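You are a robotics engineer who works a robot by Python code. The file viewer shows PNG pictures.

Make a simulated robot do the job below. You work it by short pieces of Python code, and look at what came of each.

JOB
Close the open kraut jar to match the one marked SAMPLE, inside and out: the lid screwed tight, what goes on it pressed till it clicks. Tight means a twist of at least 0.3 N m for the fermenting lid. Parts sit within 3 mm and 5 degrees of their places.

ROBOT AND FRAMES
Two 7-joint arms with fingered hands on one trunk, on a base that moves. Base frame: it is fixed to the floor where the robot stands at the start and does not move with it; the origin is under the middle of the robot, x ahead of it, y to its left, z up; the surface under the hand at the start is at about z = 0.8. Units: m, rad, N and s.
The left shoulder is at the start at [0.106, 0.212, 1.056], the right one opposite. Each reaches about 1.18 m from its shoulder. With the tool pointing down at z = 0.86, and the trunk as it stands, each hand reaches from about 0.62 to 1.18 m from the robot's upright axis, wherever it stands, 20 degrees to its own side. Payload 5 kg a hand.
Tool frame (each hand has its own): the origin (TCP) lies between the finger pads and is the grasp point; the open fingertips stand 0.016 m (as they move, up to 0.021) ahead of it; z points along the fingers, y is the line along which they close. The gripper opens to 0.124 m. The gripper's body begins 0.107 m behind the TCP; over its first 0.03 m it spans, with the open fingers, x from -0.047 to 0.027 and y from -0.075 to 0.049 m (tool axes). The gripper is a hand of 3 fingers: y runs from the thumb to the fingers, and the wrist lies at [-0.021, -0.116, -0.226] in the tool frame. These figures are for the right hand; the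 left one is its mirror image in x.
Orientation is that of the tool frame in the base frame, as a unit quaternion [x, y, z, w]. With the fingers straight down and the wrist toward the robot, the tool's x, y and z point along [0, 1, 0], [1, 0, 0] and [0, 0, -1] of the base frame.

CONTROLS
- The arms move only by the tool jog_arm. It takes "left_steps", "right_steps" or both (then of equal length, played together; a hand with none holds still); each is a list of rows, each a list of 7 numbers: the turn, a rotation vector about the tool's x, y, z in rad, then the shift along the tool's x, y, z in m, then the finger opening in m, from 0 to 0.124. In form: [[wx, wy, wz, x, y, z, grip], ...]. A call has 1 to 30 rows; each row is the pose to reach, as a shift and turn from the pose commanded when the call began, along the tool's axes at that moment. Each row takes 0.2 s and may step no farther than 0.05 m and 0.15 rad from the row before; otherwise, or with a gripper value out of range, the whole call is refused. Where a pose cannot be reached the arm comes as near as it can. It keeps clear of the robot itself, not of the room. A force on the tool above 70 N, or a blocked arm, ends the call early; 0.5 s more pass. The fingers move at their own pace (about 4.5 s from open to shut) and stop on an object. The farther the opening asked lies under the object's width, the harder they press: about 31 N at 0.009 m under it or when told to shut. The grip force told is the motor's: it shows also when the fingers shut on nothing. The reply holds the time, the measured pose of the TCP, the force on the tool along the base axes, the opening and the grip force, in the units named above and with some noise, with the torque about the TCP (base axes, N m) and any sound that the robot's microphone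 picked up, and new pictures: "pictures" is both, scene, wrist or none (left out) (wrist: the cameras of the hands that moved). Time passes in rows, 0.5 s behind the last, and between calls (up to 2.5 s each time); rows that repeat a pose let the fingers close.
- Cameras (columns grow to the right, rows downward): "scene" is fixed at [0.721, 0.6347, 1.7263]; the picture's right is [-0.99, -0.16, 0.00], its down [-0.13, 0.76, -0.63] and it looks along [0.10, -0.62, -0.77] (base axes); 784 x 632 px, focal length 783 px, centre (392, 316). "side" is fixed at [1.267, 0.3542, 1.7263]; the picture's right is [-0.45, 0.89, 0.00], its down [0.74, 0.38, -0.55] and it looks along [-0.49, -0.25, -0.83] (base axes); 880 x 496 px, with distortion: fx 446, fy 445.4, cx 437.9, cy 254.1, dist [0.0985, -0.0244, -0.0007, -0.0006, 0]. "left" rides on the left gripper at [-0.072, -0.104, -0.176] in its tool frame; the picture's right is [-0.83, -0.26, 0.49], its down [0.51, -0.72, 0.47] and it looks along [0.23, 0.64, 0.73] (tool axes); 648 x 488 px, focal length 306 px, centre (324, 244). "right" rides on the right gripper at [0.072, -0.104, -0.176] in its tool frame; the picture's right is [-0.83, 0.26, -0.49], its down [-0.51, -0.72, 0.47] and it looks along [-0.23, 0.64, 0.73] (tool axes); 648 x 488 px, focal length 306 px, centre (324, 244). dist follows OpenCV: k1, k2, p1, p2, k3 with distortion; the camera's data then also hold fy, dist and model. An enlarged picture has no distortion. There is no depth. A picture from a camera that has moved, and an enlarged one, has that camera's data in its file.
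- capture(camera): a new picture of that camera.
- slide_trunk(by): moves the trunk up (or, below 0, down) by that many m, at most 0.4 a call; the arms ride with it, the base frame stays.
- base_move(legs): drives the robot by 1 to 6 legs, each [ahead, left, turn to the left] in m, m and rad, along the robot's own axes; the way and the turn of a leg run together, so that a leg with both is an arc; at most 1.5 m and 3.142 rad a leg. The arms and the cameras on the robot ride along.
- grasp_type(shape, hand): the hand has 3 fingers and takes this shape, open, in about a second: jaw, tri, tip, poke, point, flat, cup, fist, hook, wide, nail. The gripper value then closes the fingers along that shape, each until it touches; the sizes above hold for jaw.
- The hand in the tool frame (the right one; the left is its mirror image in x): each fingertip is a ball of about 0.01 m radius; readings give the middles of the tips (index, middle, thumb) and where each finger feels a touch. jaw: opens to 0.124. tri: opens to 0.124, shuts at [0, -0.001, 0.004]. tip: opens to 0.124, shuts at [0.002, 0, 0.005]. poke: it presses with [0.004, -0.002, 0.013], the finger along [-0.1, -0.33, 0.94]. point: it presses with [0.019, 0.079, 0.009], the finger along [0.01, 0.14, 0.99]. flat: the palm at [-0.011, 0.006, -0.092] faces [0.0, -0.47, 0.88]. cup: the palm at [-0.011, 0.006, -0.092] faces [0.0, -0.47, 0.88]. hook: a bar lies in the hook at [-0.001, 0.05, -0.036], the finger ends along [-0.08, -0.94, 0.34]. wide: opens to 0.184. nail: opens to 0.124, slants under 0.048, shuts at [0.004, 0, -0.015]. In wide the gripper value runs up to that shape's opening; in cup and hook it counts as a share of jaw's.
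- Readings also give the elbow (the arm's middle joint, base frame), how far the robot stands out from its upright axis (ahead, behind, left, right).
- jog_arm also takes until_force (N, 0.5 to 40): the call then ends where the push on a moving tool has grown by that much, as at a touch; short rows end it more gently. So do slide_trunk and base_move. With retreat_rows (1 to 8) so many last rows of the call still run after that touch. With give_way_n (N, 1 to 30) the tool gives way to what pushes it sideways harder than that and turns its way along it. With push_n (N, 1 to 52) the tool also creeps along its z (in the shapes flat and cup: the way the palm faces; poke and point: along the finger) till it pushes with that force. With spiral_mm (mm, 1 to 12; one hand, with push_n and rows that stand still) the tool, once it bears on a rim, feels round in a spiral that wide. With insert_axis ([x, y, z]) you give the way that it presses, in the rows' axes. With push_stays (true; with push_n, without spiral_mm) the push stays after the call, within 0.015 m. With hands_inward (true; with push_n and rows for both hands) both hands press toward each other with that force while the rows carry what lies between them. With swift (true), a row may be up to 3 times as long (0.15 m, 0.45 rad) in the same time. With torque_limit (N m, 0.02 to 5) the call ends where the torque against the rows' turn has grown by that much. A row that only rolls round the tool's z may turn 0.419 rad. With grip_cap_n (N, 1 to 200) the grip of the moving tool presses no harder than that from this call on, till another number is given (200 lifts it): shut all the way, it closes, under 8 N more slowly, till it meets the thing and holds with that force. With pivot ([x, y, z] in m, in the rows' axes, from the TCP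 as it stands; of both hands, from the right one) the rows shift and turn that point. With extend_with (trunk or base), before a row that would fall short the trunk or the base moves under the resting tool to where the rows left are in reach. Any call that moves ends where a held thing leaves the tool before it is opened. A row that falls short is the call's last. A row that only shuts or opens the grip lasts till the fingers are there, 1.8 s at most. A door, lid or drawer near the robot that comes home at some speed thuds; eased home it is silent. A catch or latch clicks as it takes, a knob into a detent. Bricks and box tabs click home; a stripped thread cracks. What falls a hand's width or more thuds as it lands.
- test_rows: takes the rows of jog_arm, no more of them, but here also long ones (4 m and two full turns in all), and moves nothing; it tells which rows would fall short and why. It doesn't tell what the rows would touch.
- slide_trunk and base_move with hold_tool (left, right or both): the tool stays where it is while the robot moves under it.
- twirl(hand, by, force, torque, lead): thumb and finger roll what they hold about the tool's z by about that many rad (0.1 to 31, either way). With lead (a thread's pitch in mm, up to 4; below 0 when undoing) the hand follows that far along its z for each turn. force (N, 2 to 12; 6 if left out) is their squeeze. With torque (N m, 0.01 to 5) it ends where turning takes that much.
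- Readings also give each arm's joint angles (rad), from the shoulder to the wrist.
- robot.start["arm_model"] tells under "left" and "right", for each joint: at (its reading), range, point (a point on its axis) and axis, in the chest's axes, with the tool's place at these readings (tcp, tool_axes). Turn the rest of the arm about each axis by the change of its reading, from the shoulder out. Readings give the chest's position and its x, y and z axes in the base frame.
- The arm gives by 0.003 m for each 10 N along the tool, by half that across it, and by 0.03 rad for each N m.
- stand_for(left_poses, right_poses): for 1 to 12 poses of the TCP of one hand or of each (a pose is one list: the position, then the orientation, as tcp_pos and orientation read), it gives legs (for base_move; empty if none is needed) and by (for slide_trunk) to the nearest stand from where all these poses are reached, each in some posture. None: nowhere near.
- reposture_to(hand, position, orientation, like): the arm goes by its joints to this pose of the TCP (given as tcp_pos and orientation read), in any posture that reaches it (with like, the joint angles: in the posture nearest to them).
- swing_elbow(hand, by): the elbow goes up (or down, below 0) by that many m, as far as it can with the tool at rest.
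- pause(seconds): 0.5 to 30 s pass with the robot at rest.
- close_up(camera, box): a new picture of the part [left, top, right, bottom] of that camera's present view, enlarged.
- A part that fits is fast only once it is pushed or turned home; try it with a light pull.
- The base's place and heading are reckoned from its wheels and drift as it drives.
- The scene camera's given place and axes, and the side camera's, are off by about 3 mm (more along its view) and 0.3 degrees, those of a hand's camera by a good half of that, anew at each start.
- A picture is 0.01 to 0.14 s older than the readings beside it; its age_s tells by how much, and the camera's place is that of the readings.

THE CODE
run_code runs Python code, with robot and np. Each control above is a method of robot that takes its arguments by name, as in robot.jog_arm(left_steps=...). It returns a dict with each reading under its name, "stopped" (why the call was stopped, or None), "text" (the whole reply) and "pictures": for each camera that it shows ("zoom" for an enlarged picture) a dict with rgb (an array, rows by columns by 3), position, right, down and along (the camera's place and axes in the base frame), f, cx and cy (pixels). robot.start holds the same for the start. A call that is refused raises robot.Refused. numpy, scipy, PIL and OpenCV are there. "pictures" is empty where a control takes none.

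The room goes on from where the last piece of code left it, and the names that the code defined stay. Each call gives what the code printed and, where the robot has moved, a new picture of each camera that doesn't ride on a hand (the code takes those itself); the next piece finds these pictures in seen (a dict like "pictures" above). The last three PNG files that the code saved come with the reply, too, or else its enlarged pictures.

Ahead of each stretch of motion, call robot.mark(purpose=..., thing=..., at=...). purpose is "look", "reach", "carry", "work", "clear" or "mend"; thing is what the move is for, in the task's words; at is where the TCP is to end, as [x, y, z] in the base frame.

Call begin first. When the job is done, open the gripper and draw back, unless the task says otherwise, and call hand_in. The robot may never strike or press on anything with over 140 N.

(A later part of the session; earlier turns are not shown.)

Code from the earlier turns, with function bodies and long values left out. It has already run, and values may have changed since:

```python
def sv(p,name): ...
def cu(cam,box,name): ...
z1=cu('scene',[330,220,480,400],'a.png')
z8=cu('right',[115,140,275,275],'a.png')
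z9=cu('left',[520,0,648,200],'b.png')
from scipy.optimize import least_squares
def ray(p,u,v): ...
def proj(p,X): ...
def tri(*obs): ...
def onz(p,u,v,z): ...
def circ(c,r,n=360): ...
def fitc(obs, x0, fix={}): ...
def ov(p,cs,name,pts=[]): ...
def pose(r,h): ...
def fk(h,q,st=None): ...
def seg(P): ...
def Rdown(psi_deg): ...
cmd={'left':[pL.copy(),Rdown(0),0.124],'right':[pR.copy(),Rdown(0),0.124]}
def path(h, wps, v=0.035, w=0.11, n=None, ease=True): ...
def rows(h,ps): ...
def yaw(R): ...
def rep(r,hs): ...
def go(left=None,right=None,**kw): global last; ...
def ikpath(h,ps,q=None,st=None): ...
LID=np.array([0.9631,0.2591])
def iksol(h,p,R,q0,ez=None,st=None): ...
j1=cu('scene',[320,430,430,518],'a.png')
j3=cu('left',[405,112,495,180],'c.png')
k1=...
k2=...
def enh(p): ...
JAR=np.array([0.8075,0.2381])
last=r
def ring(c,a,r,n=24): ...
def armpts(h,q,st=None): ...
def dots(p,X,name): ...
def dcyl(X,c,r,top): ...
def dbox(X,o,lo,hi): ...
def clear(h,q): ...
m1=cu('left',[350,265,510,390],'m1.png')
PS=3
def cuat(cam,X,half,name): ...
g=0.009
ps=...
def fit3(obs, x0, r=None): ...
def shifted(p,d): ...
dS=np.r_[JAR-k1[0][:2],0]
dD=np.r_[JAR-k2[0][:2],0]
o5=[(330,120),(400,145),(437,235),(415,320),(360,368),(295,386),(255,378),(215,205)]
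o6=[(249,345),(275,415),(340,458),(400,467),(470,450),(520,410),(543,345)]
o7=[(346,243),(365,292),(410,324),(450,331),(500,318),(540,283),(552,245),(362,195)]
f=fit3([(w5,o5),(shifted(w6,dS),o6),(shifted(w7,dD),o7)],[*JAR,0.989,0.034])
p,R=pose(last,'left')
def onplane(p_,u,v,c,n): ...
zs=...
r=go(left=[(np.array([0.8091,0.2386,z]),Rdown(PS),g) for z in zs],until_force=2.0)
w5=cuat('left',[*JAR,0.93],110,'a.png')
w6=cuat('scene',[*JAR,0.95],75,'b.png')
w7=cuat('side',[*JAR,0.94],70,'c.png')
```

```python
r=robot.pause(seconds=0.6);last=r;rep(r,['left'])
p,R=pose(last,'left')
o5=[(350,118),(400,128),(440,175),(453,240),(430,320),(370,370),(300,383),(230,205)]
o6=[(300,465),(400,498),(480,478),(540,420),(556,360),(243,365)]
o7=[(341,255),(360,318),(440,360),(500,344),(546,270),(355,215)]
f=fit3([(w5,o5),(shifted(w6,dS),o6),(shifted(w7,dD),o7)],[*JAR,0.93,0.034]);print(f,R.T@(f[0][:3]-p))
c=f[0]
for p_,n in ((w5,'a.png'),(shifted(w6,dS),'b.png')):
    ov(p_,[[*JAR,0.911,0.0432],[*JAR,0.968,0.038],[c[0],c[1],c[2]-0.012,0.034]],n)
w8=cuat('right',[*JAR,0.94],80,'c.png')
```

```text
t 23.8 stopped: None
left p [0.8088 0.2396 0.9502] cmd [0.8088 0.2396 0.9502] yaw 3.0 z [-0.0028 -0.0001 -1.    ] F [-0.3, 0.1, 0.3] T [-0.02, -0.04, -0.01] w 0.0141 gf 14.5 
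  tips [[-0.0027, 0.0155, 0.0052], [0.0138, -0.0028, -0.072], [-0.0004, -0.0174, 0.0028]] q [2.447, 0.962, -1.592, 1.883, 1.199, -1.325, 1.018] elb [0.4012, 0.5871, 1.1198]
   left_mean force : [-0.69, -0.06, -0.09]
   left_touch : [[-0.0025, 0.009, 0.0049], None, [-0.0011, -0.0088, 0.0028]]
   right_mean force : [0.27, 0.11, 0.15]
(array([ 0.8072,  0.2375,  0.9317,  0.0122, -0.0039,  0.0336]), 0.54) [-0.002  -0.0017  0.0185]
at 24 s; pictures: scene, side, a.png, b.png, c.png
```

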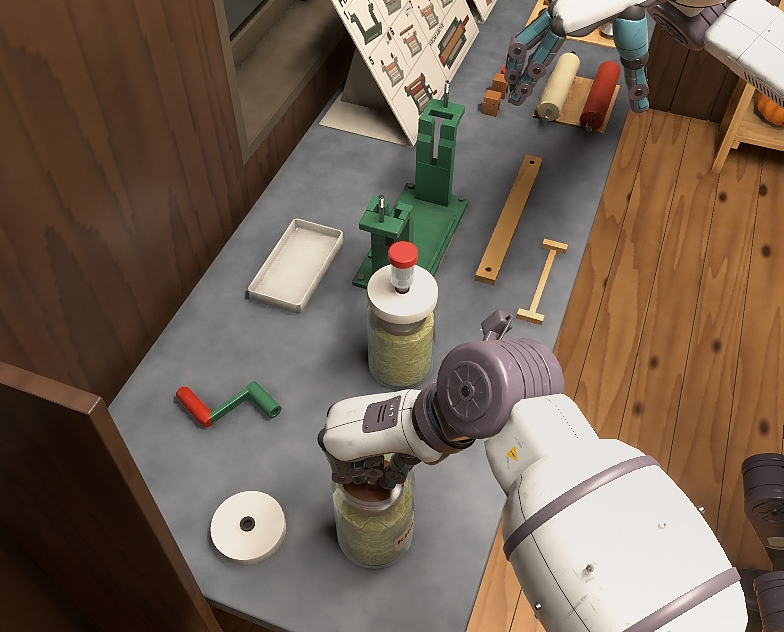

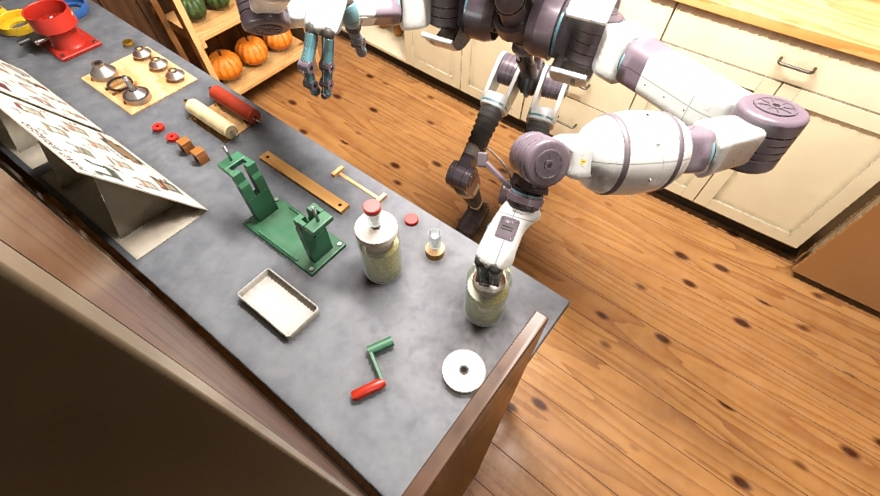

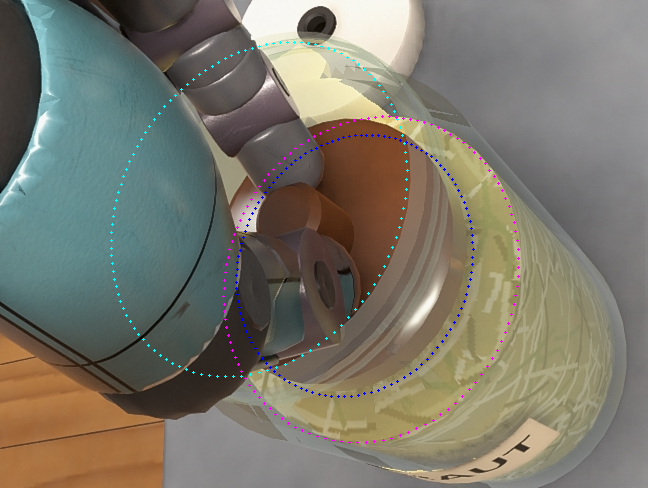

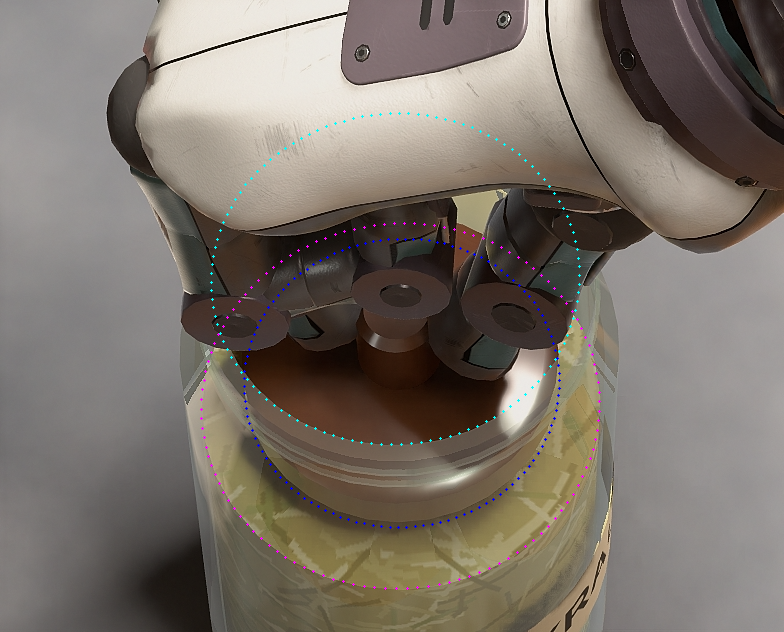

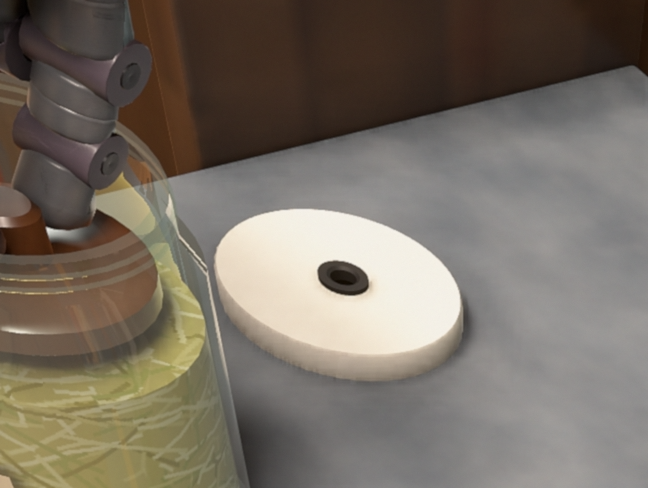

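```python
print('sample w top edge',fitc([(z1,[(385,395),(310,362),(455,365)]),(z8,[(305,317),(245,287)])],[0.816,-0.021,0.93,0.034],fix={0:0.8165,1:-0.021,3:0.034}))
print('sample w bottom',fitc([(z1,[(385,411),(310,378),(450,384)]),(z8,[(305,331),(245,301)]),(z9,[(535,187),(600,170)])],[0.816,-0.021,0.92,0.034],fix={0:0.8165,1:-0.021,3:0.034}))
print('my w bottom',fitc([(shifted(w6,dS),[(400,521),(300,484),(480,500)]),(shifted(w7,dD),[(440,371)]),(w8,[(50,356),(130,342)])],[*JAR,0.92,0.034],fix={0:0.8072,1:0.2377,3:0.034}))
print('kraut centre',tri((j1,384,458),(j3,322,370),(m1,320,240)))
```

```text
sample w top edge (array([ 0.8165, -0.021 ,  0.9262,  0.034 ]), 1.59)
sample w bottom (array([ 0.8165, -0.021 ,  0.9129,  0.034 ]), 2.77)
my w bottom (array([0.8072, 0.2377, 0.9262, 0.034 ]), 1.23)
kraut centre (array([0.8068, 0.2381, 0.91  ]), [np.float64(1.1), np.float64(0.8), np.float64(0.7)])
at 24 s; pictures: none, as the robot has not moved
```

```python
SAM=np.array([0.8165,-0.021])
s1=cuat('scene',[*SAM,0.925],65,'a.png');s2=cuat('right',[*SAM,0.925],54,'b.png')
ov(s1,[[*SAM,0.911,0.0432],[*SAM,0.911,0.034],[*SAM,0.923,0.034]],'a.png')
ov(s2,[[*SAM,0.911,0.0432],[*SAM,0.911,0.034],[*SAM,0.923,0.034]],'b.png')
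ov(w8,[[*JAR,0.911,0.0432],[*JAR,0.911,0.034],[*JAR,0.923,0.034],[*JAR,0.968,0.038]],'c.png')
```

```text
at 24 s; pictures: a.png, b.png, c.png
```

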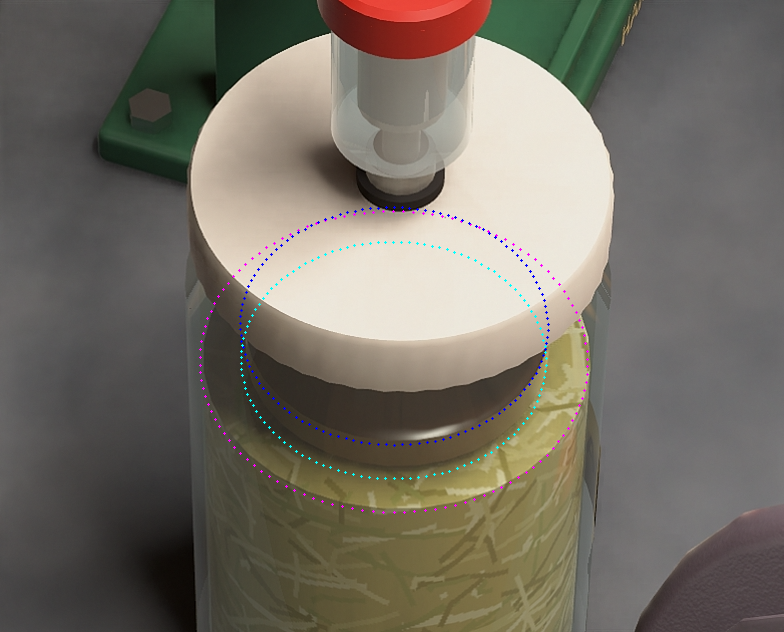

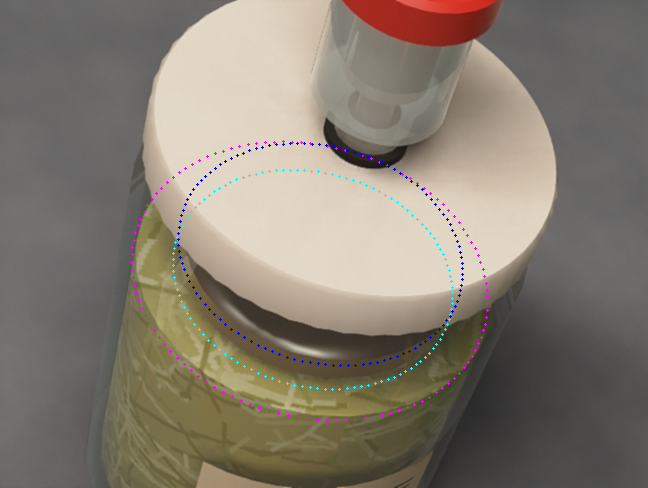

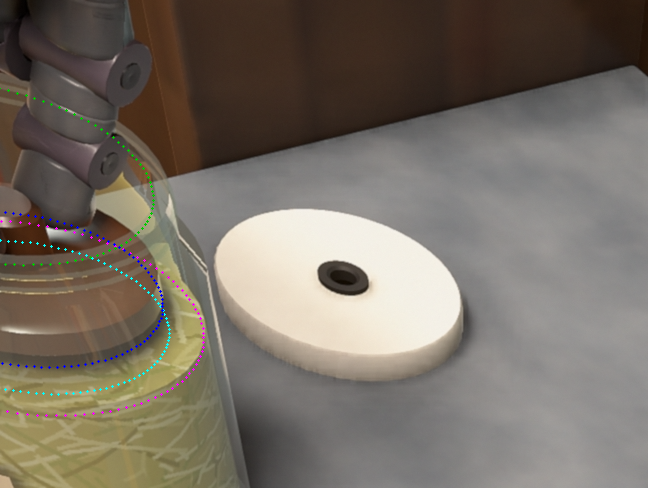

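```python
p0=cmd['left'][0];R0=cmd['left'][1]
robot.mark(purpose='clear',thing='weight in the kraut jar',at=[float(p0[0]),float(p0[1]),1.0])
r=go(left=[(p0+[-0.0007,0.0003,0.001],R0,0.018)]*3)
w5=cuat('left',[*JAR,0.93],110,'a.png');w6=cuat('scene',[*JAR,0.95],75,'b.png');w7=cuat('side',[*JAR,0.94],70,'c.png')
for p_,n in ((w5,'a.png'),(shifted(w6,dS),'b.png'),(shifted(w7,dD),'c.png')):
    ov(p_,[[*JAR,0.911,0.0432],[*JAR,0.968,0.038],[*JAR,0.9245,0.0337]],n)
```

```text
t 24.5 stopped: None
left p [0.8084 0.2381 0.9511] cmd [0.8081 0.2399 0.9512] yaw 3.0 z [-0.0042 -0.0015 -1.    ] F [-0.3, 0.4, 0.3] T [0.03, 0.06, 0.02] w 0.0148 gf 0.1 
  tips [[-0.0035, 0.0162, 0.0053], [0.0138, -0.0028, -0.072], [-0.0002, -0.0186, 0.0026]] q [2.449, 0.962, -1.592, 1.881, 1.203, -1.326, 1.016] elb [0.4005, 0.5834, 1.123]
   left_mean force : [-0.54, -0.2, -0.28]
   left_touch : [[-0.0035, 0.037, -0.0146], None, [0.0003, -0.0385, -0.013]]
   right_mean force : [-0.49, 0.09, -0.11]
   left joints allow a turn about the tool's z of : [3.491, -2.443]
at 25 s; pictures: scene, side, a.png, b.png, c.png
```

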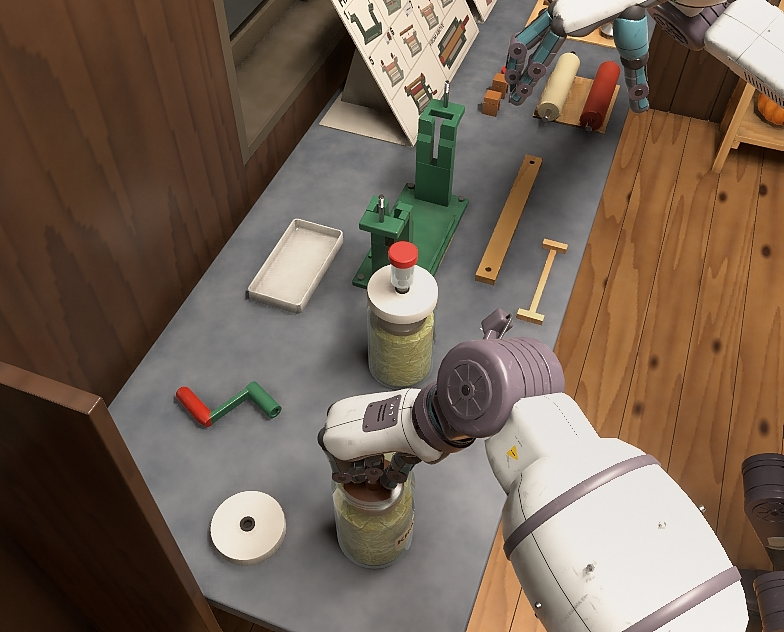

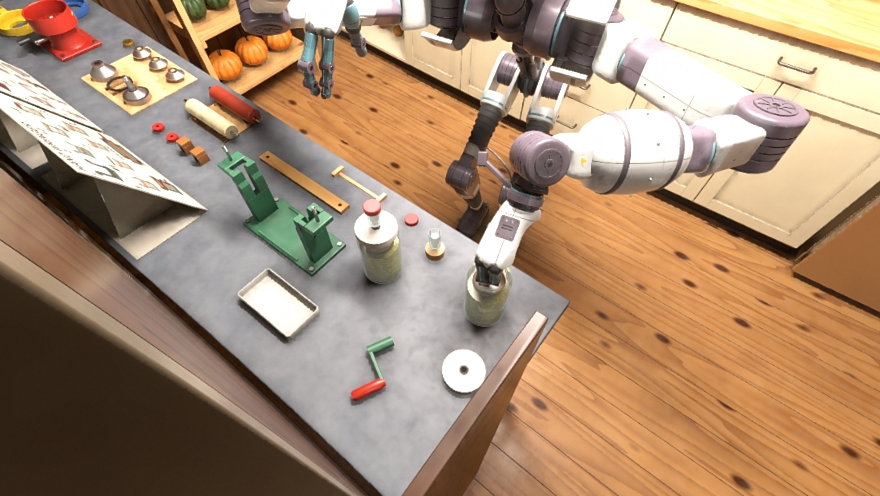

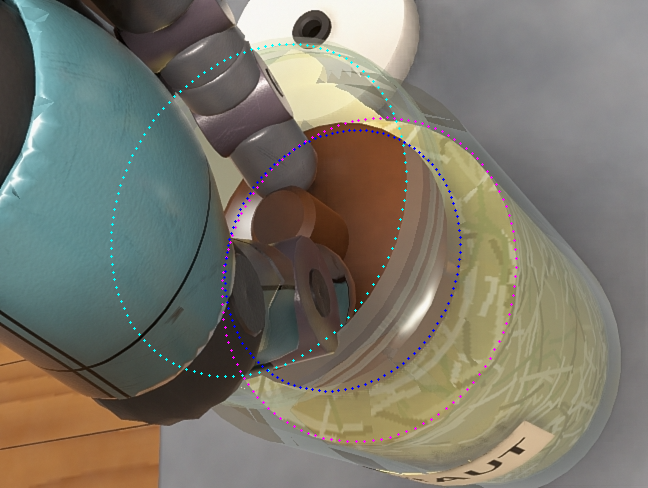

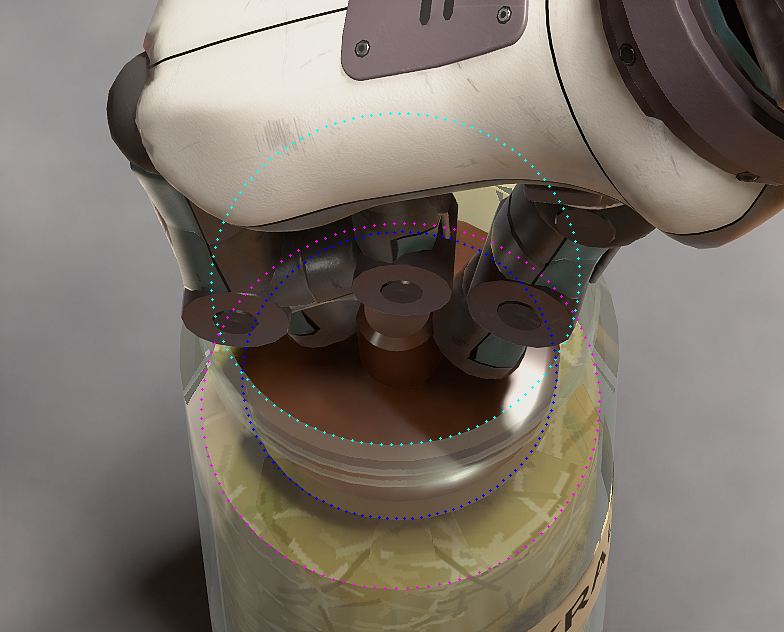

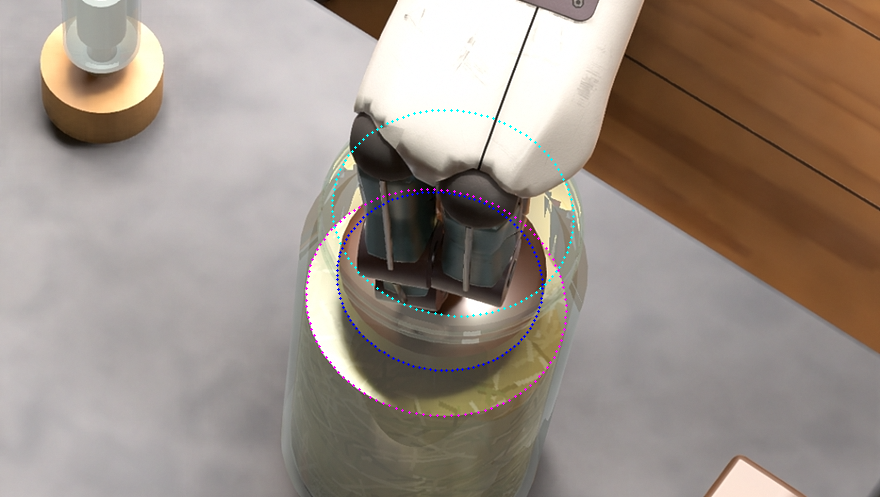

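```python
o5=[(345,122),(395,132),(435,180),(447,240),(425,320),(365,373),(300,386),(226,208)]
o6=[(300,460),(400,495),(480,476),(542,417),(558,360),(245,362)]
o7=[(341,253),(360,316),(440,358),(500,342),(546,268),(355,213)]
f=fit3([(w5,o5),(shifted(w6,dS),o6),(shifted(w7,dD),o7)],[*JAR,0.93,0.034]);print(f)
for p_,n in ((w5,'a.png'),(shifted(w6,dS),'b.png'),(shifted(w7,dD),'c.png')):
    ov(p_,[[*JAR,0.9325,0.0337],[*JAR,0.9535,0.007]],n)
```

```text
(array([ 0.8066,  0.2377,  0.933 ,  0.0375, -0.0086,  0.0335]), 0.45)
at 25 s; pictures: a.png, b.png, c.png
```

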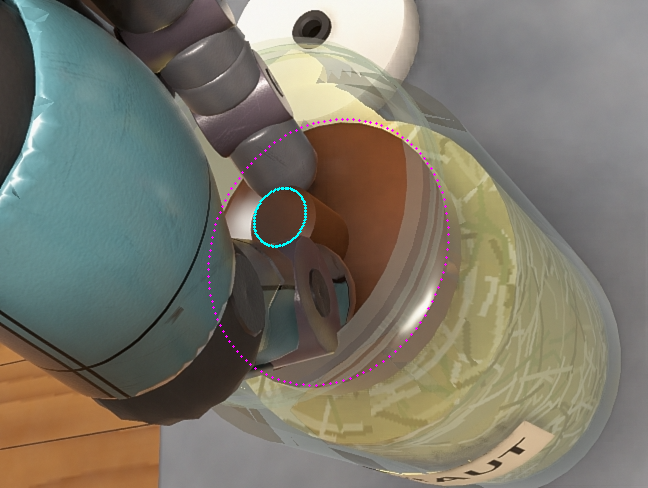

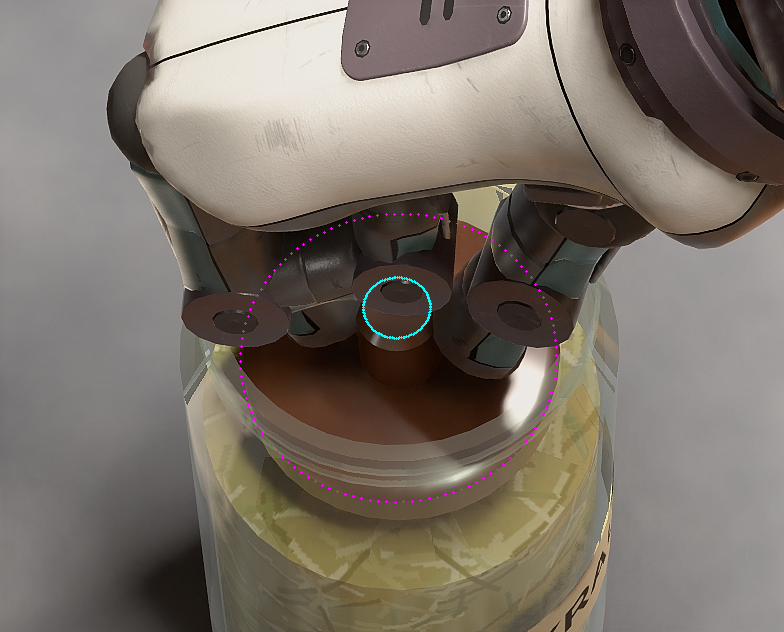

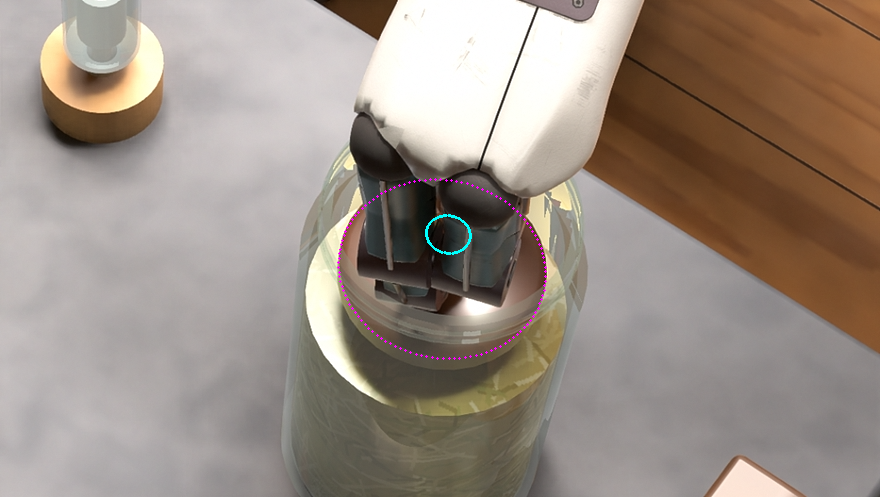

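```python
p0=cmd['left'][0];R0=cmd['left'][1]
r=go(left=[(p0+[0.0003,0.0003,0.0007*(i+1)],R0,0.021) for i in range(8)],until_force=6)
w5=cuat('left',[*JAR,0.93],110,'a.png');w6=cuat('scene',[*JAR,0.95],75,'b.png');w7=cuat('side',[*JAR,0.94],70,'c.png')
for p_,n in ((w5,'a.png'),(shifted(w6,dS),'b.png'),(shifted(w7,dD),'c.png')):
    ov(p_,[[*JAR,0.911,0.0432],[*JAR,0.968,0.038],[*JAR,0.9235,0.0337],[*JAR,0.9445,0.007]],n)
```

```text
t 27.1 stopped: None
left p [0.8072 0.2392 0.9579] cmd [0.8084 0.2402 0.9568] yaw 2.8 z [ 0.  0. -1.] F [-2.3, -0.2, 1.0] T [0.06, 0.0, -0.03] w 0.0189 gf 0.1 
  tips [[-0.0021, 0.0188, 0.0052], [0.0134, -0.0037, -0.0563], [-0.0001, -0.0209, 0.0039]] q [2.452, 0.962, -1.585, 1.881, 1.206, -1.333, 1.012] elb [0.4033, 0.5812, 1.125]
   left_touch : [[-0.004, 0.0383, -0.0082], None, [-0.0003, -0.0371, -0.0079]]
   left joints allow a turn about the tool's z of : [3.491, -2.443]
at 27 s; pictures: scene, side, a.png, b.png, c.png
```

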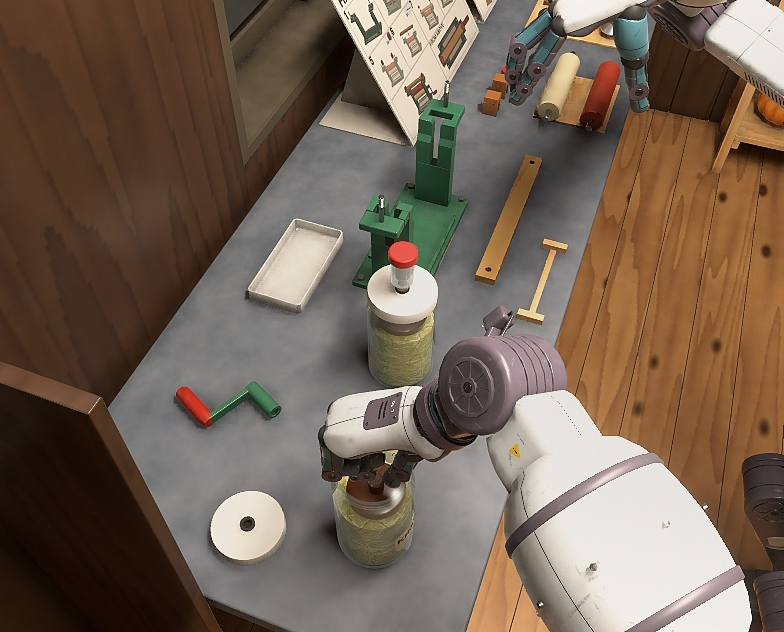

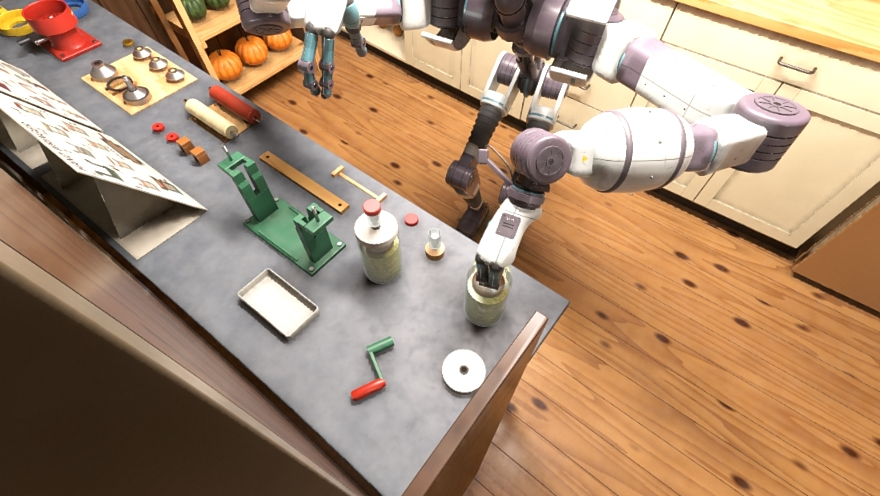

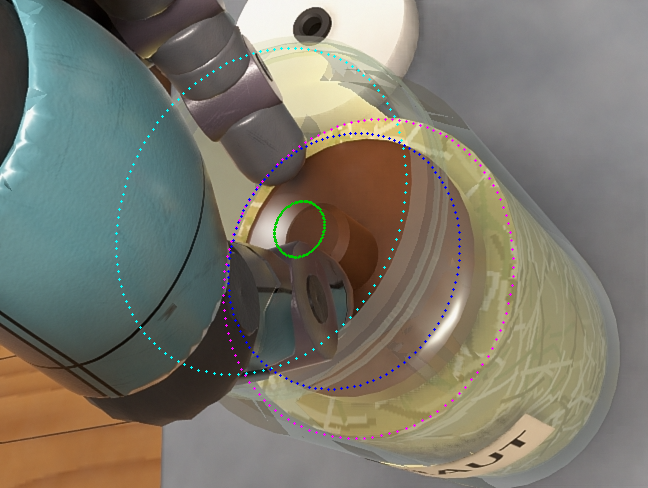

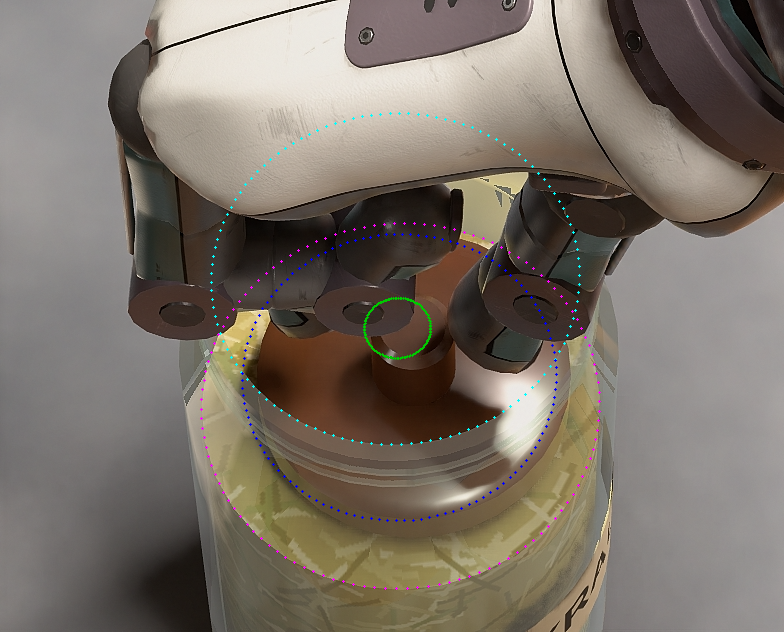

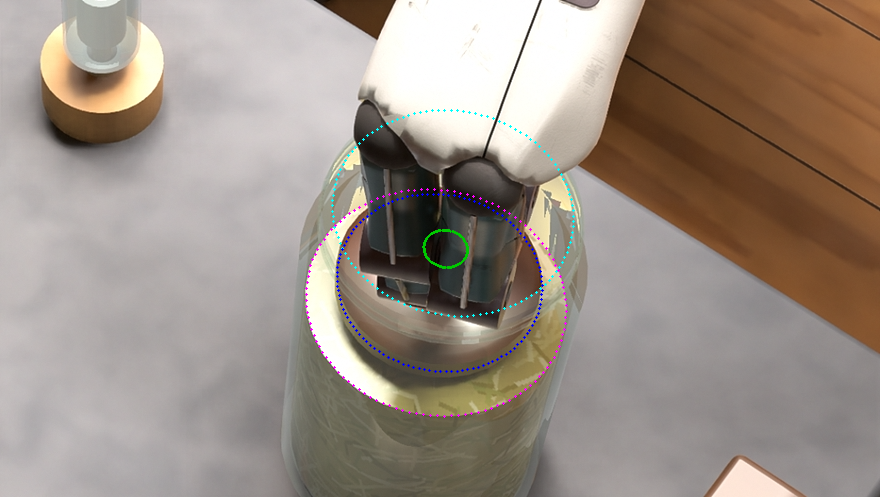

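```python
sv(w5,'a.png');sv(w6,'b.png');sv(w7,'c.png')
o5=[(365,139),(300,158),(258,210),(250,240),(420,152),(465,215),(472,260),(450,335),(400,380),(340,396)]
o6=[(258,365),(268,330),(569,345),(470,238),(420,520)]
o7=[(340,262),(355,220),(546,275),(530,225),(445,366)]
f=fit3([(w5,o5),(shifted(w6,dS),o6),(shifted(w7,dD),o7)],[*JAR,0.923,0.034]);print(f)
print(fitc([(w5,o5),(shifted(w6,dS),o6),(shifted(w7,dD),o7)],[*JAR,0.923,0.034]))
print(tri((w5,311,235),(shifted(w6,dS),413,329)))
```

```text
(array([0.8043, 0.2368, 0.923 , 0.0482, 0.0146, 0.0342]), 0.96)
(array([0.8042, 0.2367, 0.9226, 0.034 ]), 1.1)
(array([0.8049, 0.2364, 0.9424]), [np.float64(0.6), np.float64(0.6)])
at 27 s; pictures: a.png, b.png, c.png
```

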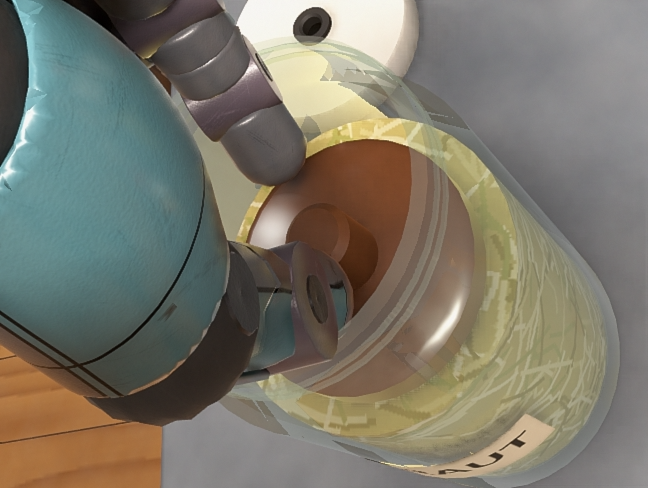

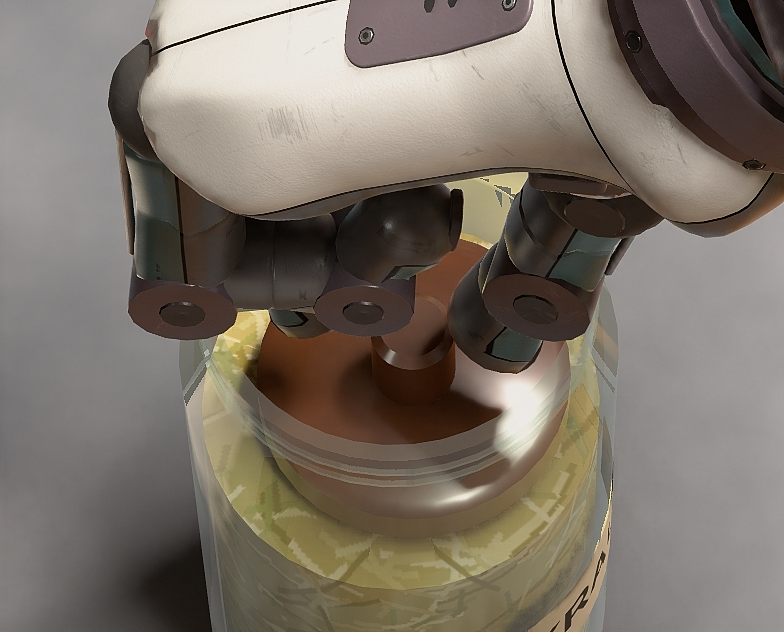

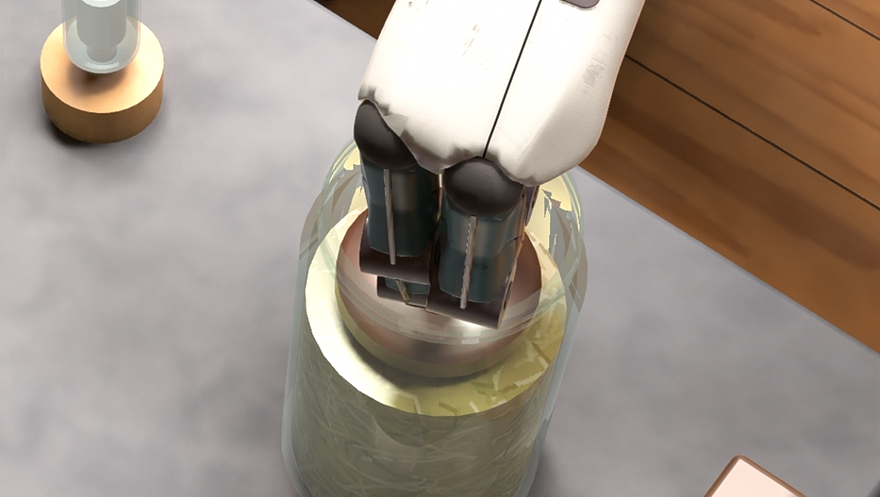

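```python
robot.mark(purpose='mend',thing='centre the weight on the kraut',at=[0.809,0.2395,0.951])
R0=cmd['left'][1]
r=go(left=[(np.array([0.8082,y,z]),R0,0.014) for y,z in ((0.2395,0.9568),(0.2388,0.956),(0.2388,0.955),(0.2388,0.954),(0.2388,0.953),(0.2388,0.9522),(0.2388,0.9515),(0.2388,0.9508))],until_force=3,grip_cap_n=3)
def lookw():
    global w5,w6,w7
    w5=cuat('left',[*JAR,0.93],110,'a.png');w6=cuat('scene',[*JAR,0.95],75,'b.png');w7=cuat('side',[*JAR,0.94],70,'c.png')
    for p_,n in ((w5,'a.png'),(shifted(w6,dS),'b.png'),(shifted(w7,dD),'c.png')):
        ov(p_,[[*JAR,0.911,0.0432],[*JAR,0.968,0.038],[*JAR,0.9228,0.034],[*JAR,0.9428,0.007]],n)
lookw()
```

```text
t 29.1 stopped: None
left p [0.8082 0.2374 0.9518] cmd [0.8082 0.2388 0.9508] yaw 3.0 z [-0.0015  0.0014 -1.    ] F [0.3, 0.4, 1.4] T [-0.01, 0.03, 0.0] w 0.0151 gf 0.1 
  tips [[-0.0022, 0.0168, 0.0055], [0.0122, -0.0047, -0.0569], [0.0003, -0.0177, 0.0033]] q [2.445, 0.962, -1.587, 1.883, 1.199, -1.33, 1.018] elb [0.4025, 0.586, 1.1203]
   left_touch : [[-0.0056, 0.0383, -0.0129], None, [0.0002, -0.0386, -0.0133]]
   left joints allow a turn about the tool's z of : [3.491, -2.443]
at 29 s; pictures: scene, side, a.png, b.png, c.png
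```

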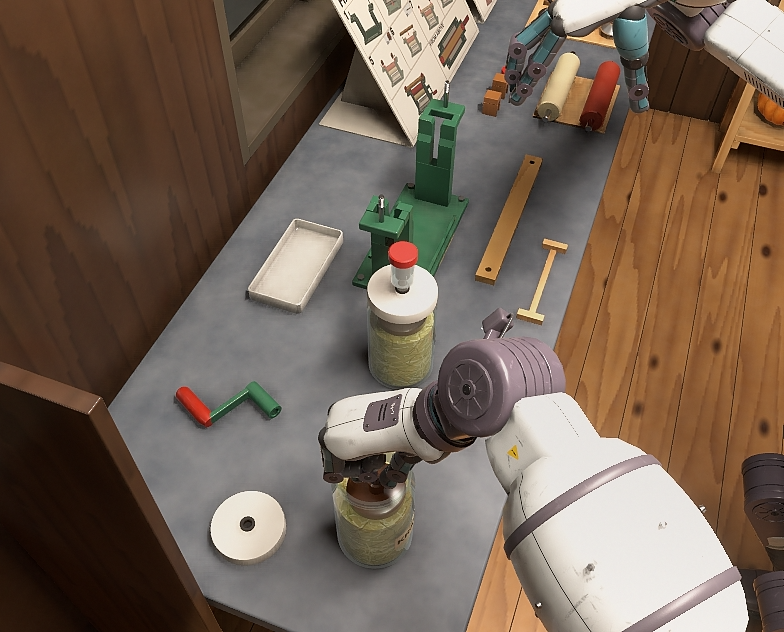

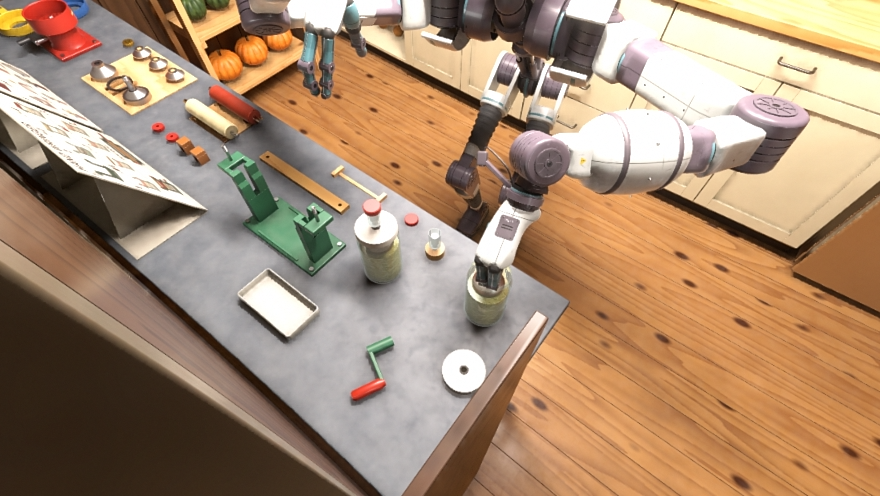

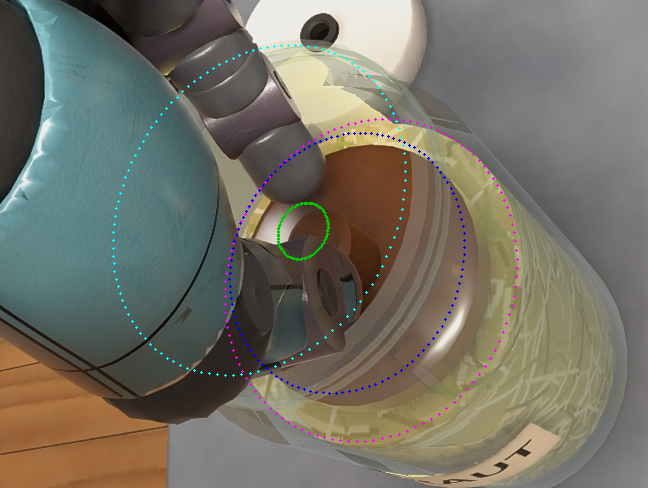

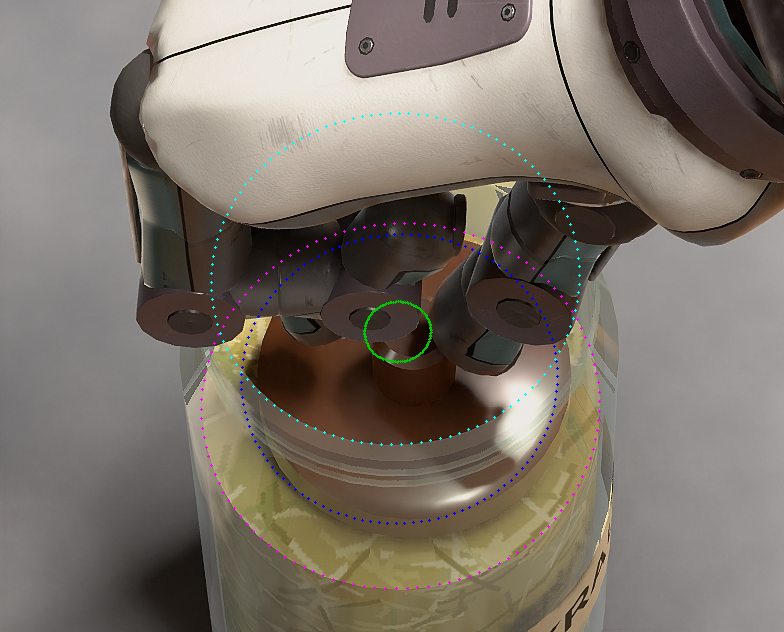

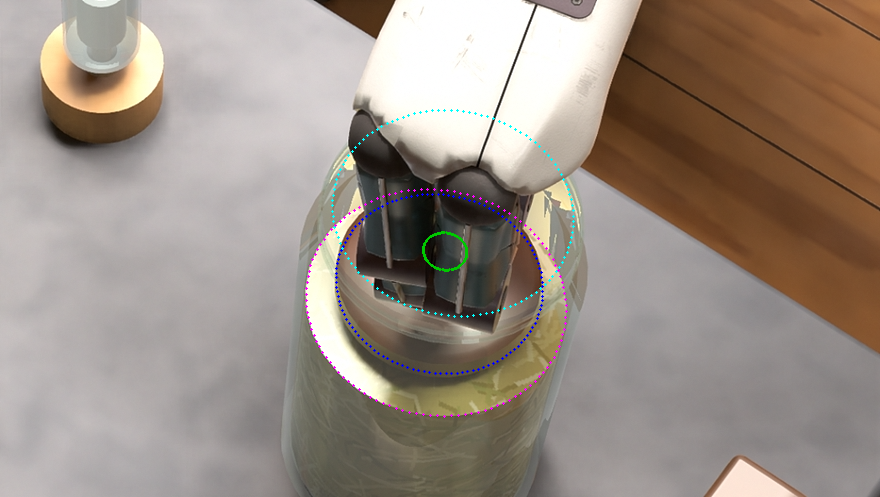

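```python
a=cmd['left'][0];b=np.array([0.8092,0.2404,0.9493])
r=go(left=[(a+(b-a)*s,R0,0.008) for s in (0.15,0.35,0.6,0.8,1)],until_force=6)
lookw()
```

```text
t 31.6 stopped: None
left p [0.8097 0.2377 0.9512] cmd [0.8092 0.2404 0.9493] yaw 3.0 z [-0.0015  0.0014 -1.    ] F [-0.9, -1.1, 2.7] T [0.01, 0.04, 0.0] w 0.0097 gf 3.4 
  tips [[-0.0017, 0.0123, 0.0053], [0.0116, -0.0052, -0.0606], [-0.0004, -0.0155, 0.0023]] q [2.442, 0.962, -1.585, 1.881, 1.199, -1.328, 1.016] elb [0.4017, 0.5834, 1.1216]
   left_touch : [[-0.0027, 0.007, 0.0114], None, [-0.001, -0.0089, 0.0103]]
   left joints allow a turn about the tool's z of : [3.491, -2.443]
at 32 s; pictures: scene, side, a.png, b.png, c.png
```

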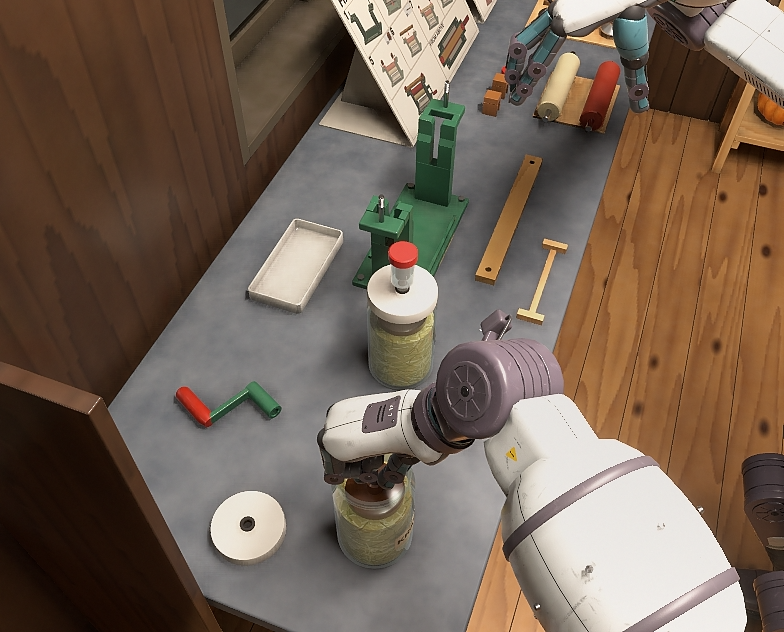

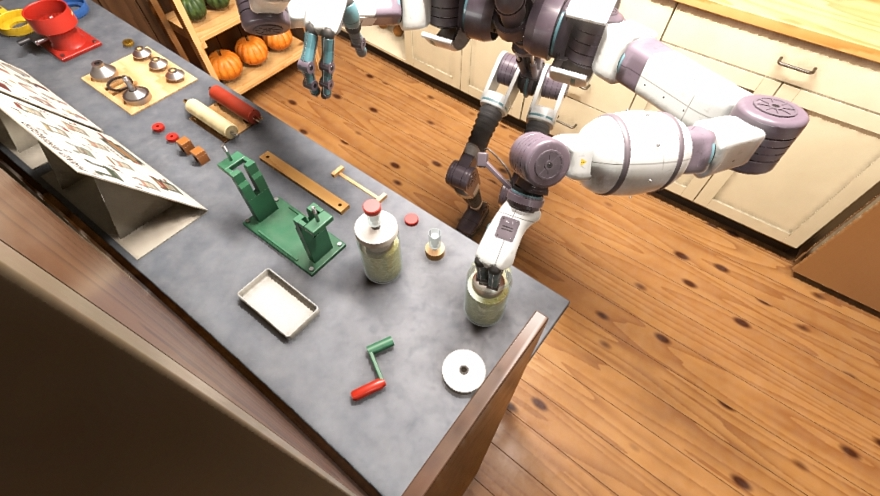

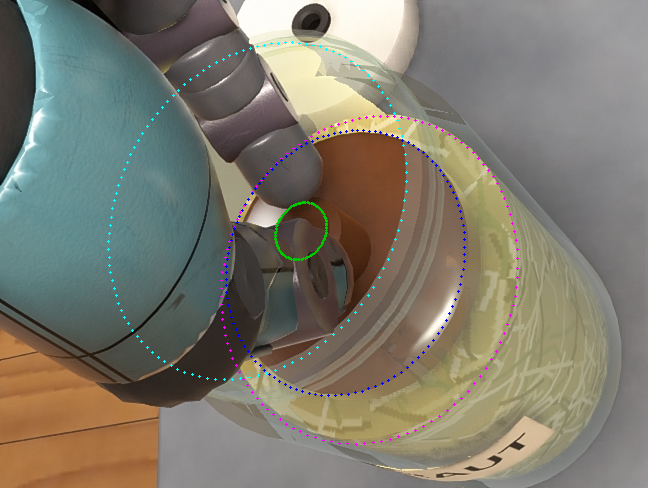

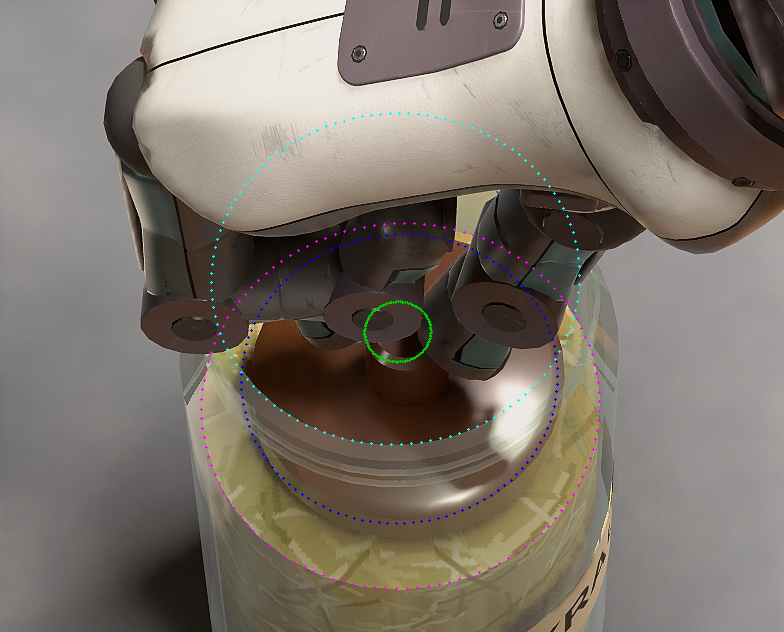

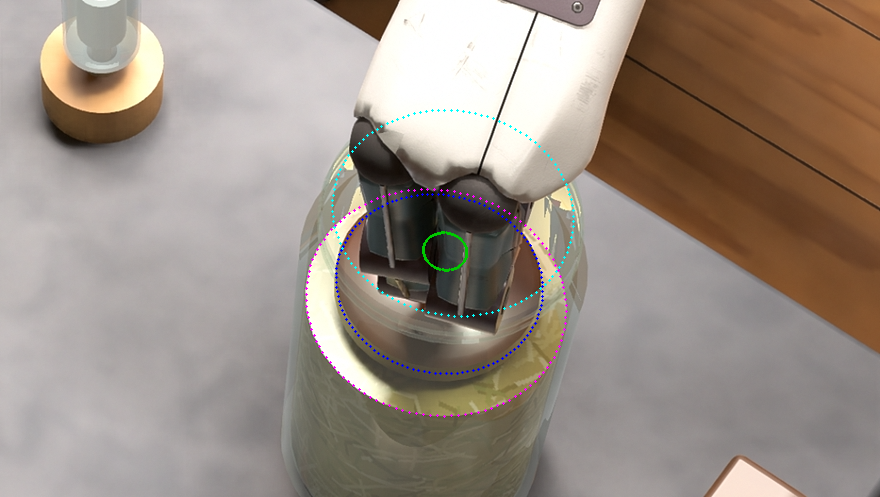

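```python
a=cmd['left'][0];b=a+[0.0016,0.0004,0.0003]
r=go(left=[(a+(b-a)*s,R0,0.008) for s in (0.5,1)])
w6a=cuat('scene',[*JAR,0.95],75,'x.png')
robot.mark(purpose='clear',thing='weight in the kraut jar',at=[0.81,0.24,1.01])
r=go(left=[(b+d,R0,0.013) for d in ([-0.0003,0,0.001],[-0.0006,0,0.003],[-0.001,0,0.007],[-0.0015,0,0.014],[-0.0015,0,0.025],[-0.001,0,0.04],[0.002,0,0.052],[0.004,0,0.058])])
lookw()
```

```text
t 32.6 stopped: None
left p [0.8103 0.2386 0.9507] cmd [0.8108 0.2408 0.9496] yaw 3.0 z [-0.0015  0.0014 -1.    ] F [-2.1, 0.1, 2.5] T [-0.01, 0.04, 0.02] w 0.0078 gf 1.5 
  tips [[-0.0026, 0.0122, 0.0049], [0.0116, -0.0046, -0.0609], [-0.0004, -0.0151, 0.0038]] q [2.442, 0.96, -1.585, 1.876, 1.199, -1.328, 1.012] elb [0.4027, 0.5847, 1.1219]
   left_touch : [None, None, [-0.0009, -0.0086, 0.0098]]
   left joints allow a turn about the tool's z of : [3.491, -2.443]
t 34.6 stopped: None
left p [0.8148 0.2403 1.0068] cmd [0.8148 0.2408 1.0076] yaw 3.0 z [-0.0043  0.0013 -1.    ] F [0.4, -0.3, -1.0] T [0.02, 0.02, 0.06] w 0.0137 gf 0.0 
  tips [[-0.0021, 0.0168, 0.0063], [0.0134, -0.0047, -0.0569], [0.0004, -0.0176, 0.0033]] q [2.499, 0.935, -1.546, 1.824, 1.267, -1.388, 0.962] elb [0.4085, 0.5754, 1.139]
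   left joints allow a turn about the tool's z of : [3.316, -2.443]
at 35 s; pictures: scene, side, a.png, b.png, c.png
```

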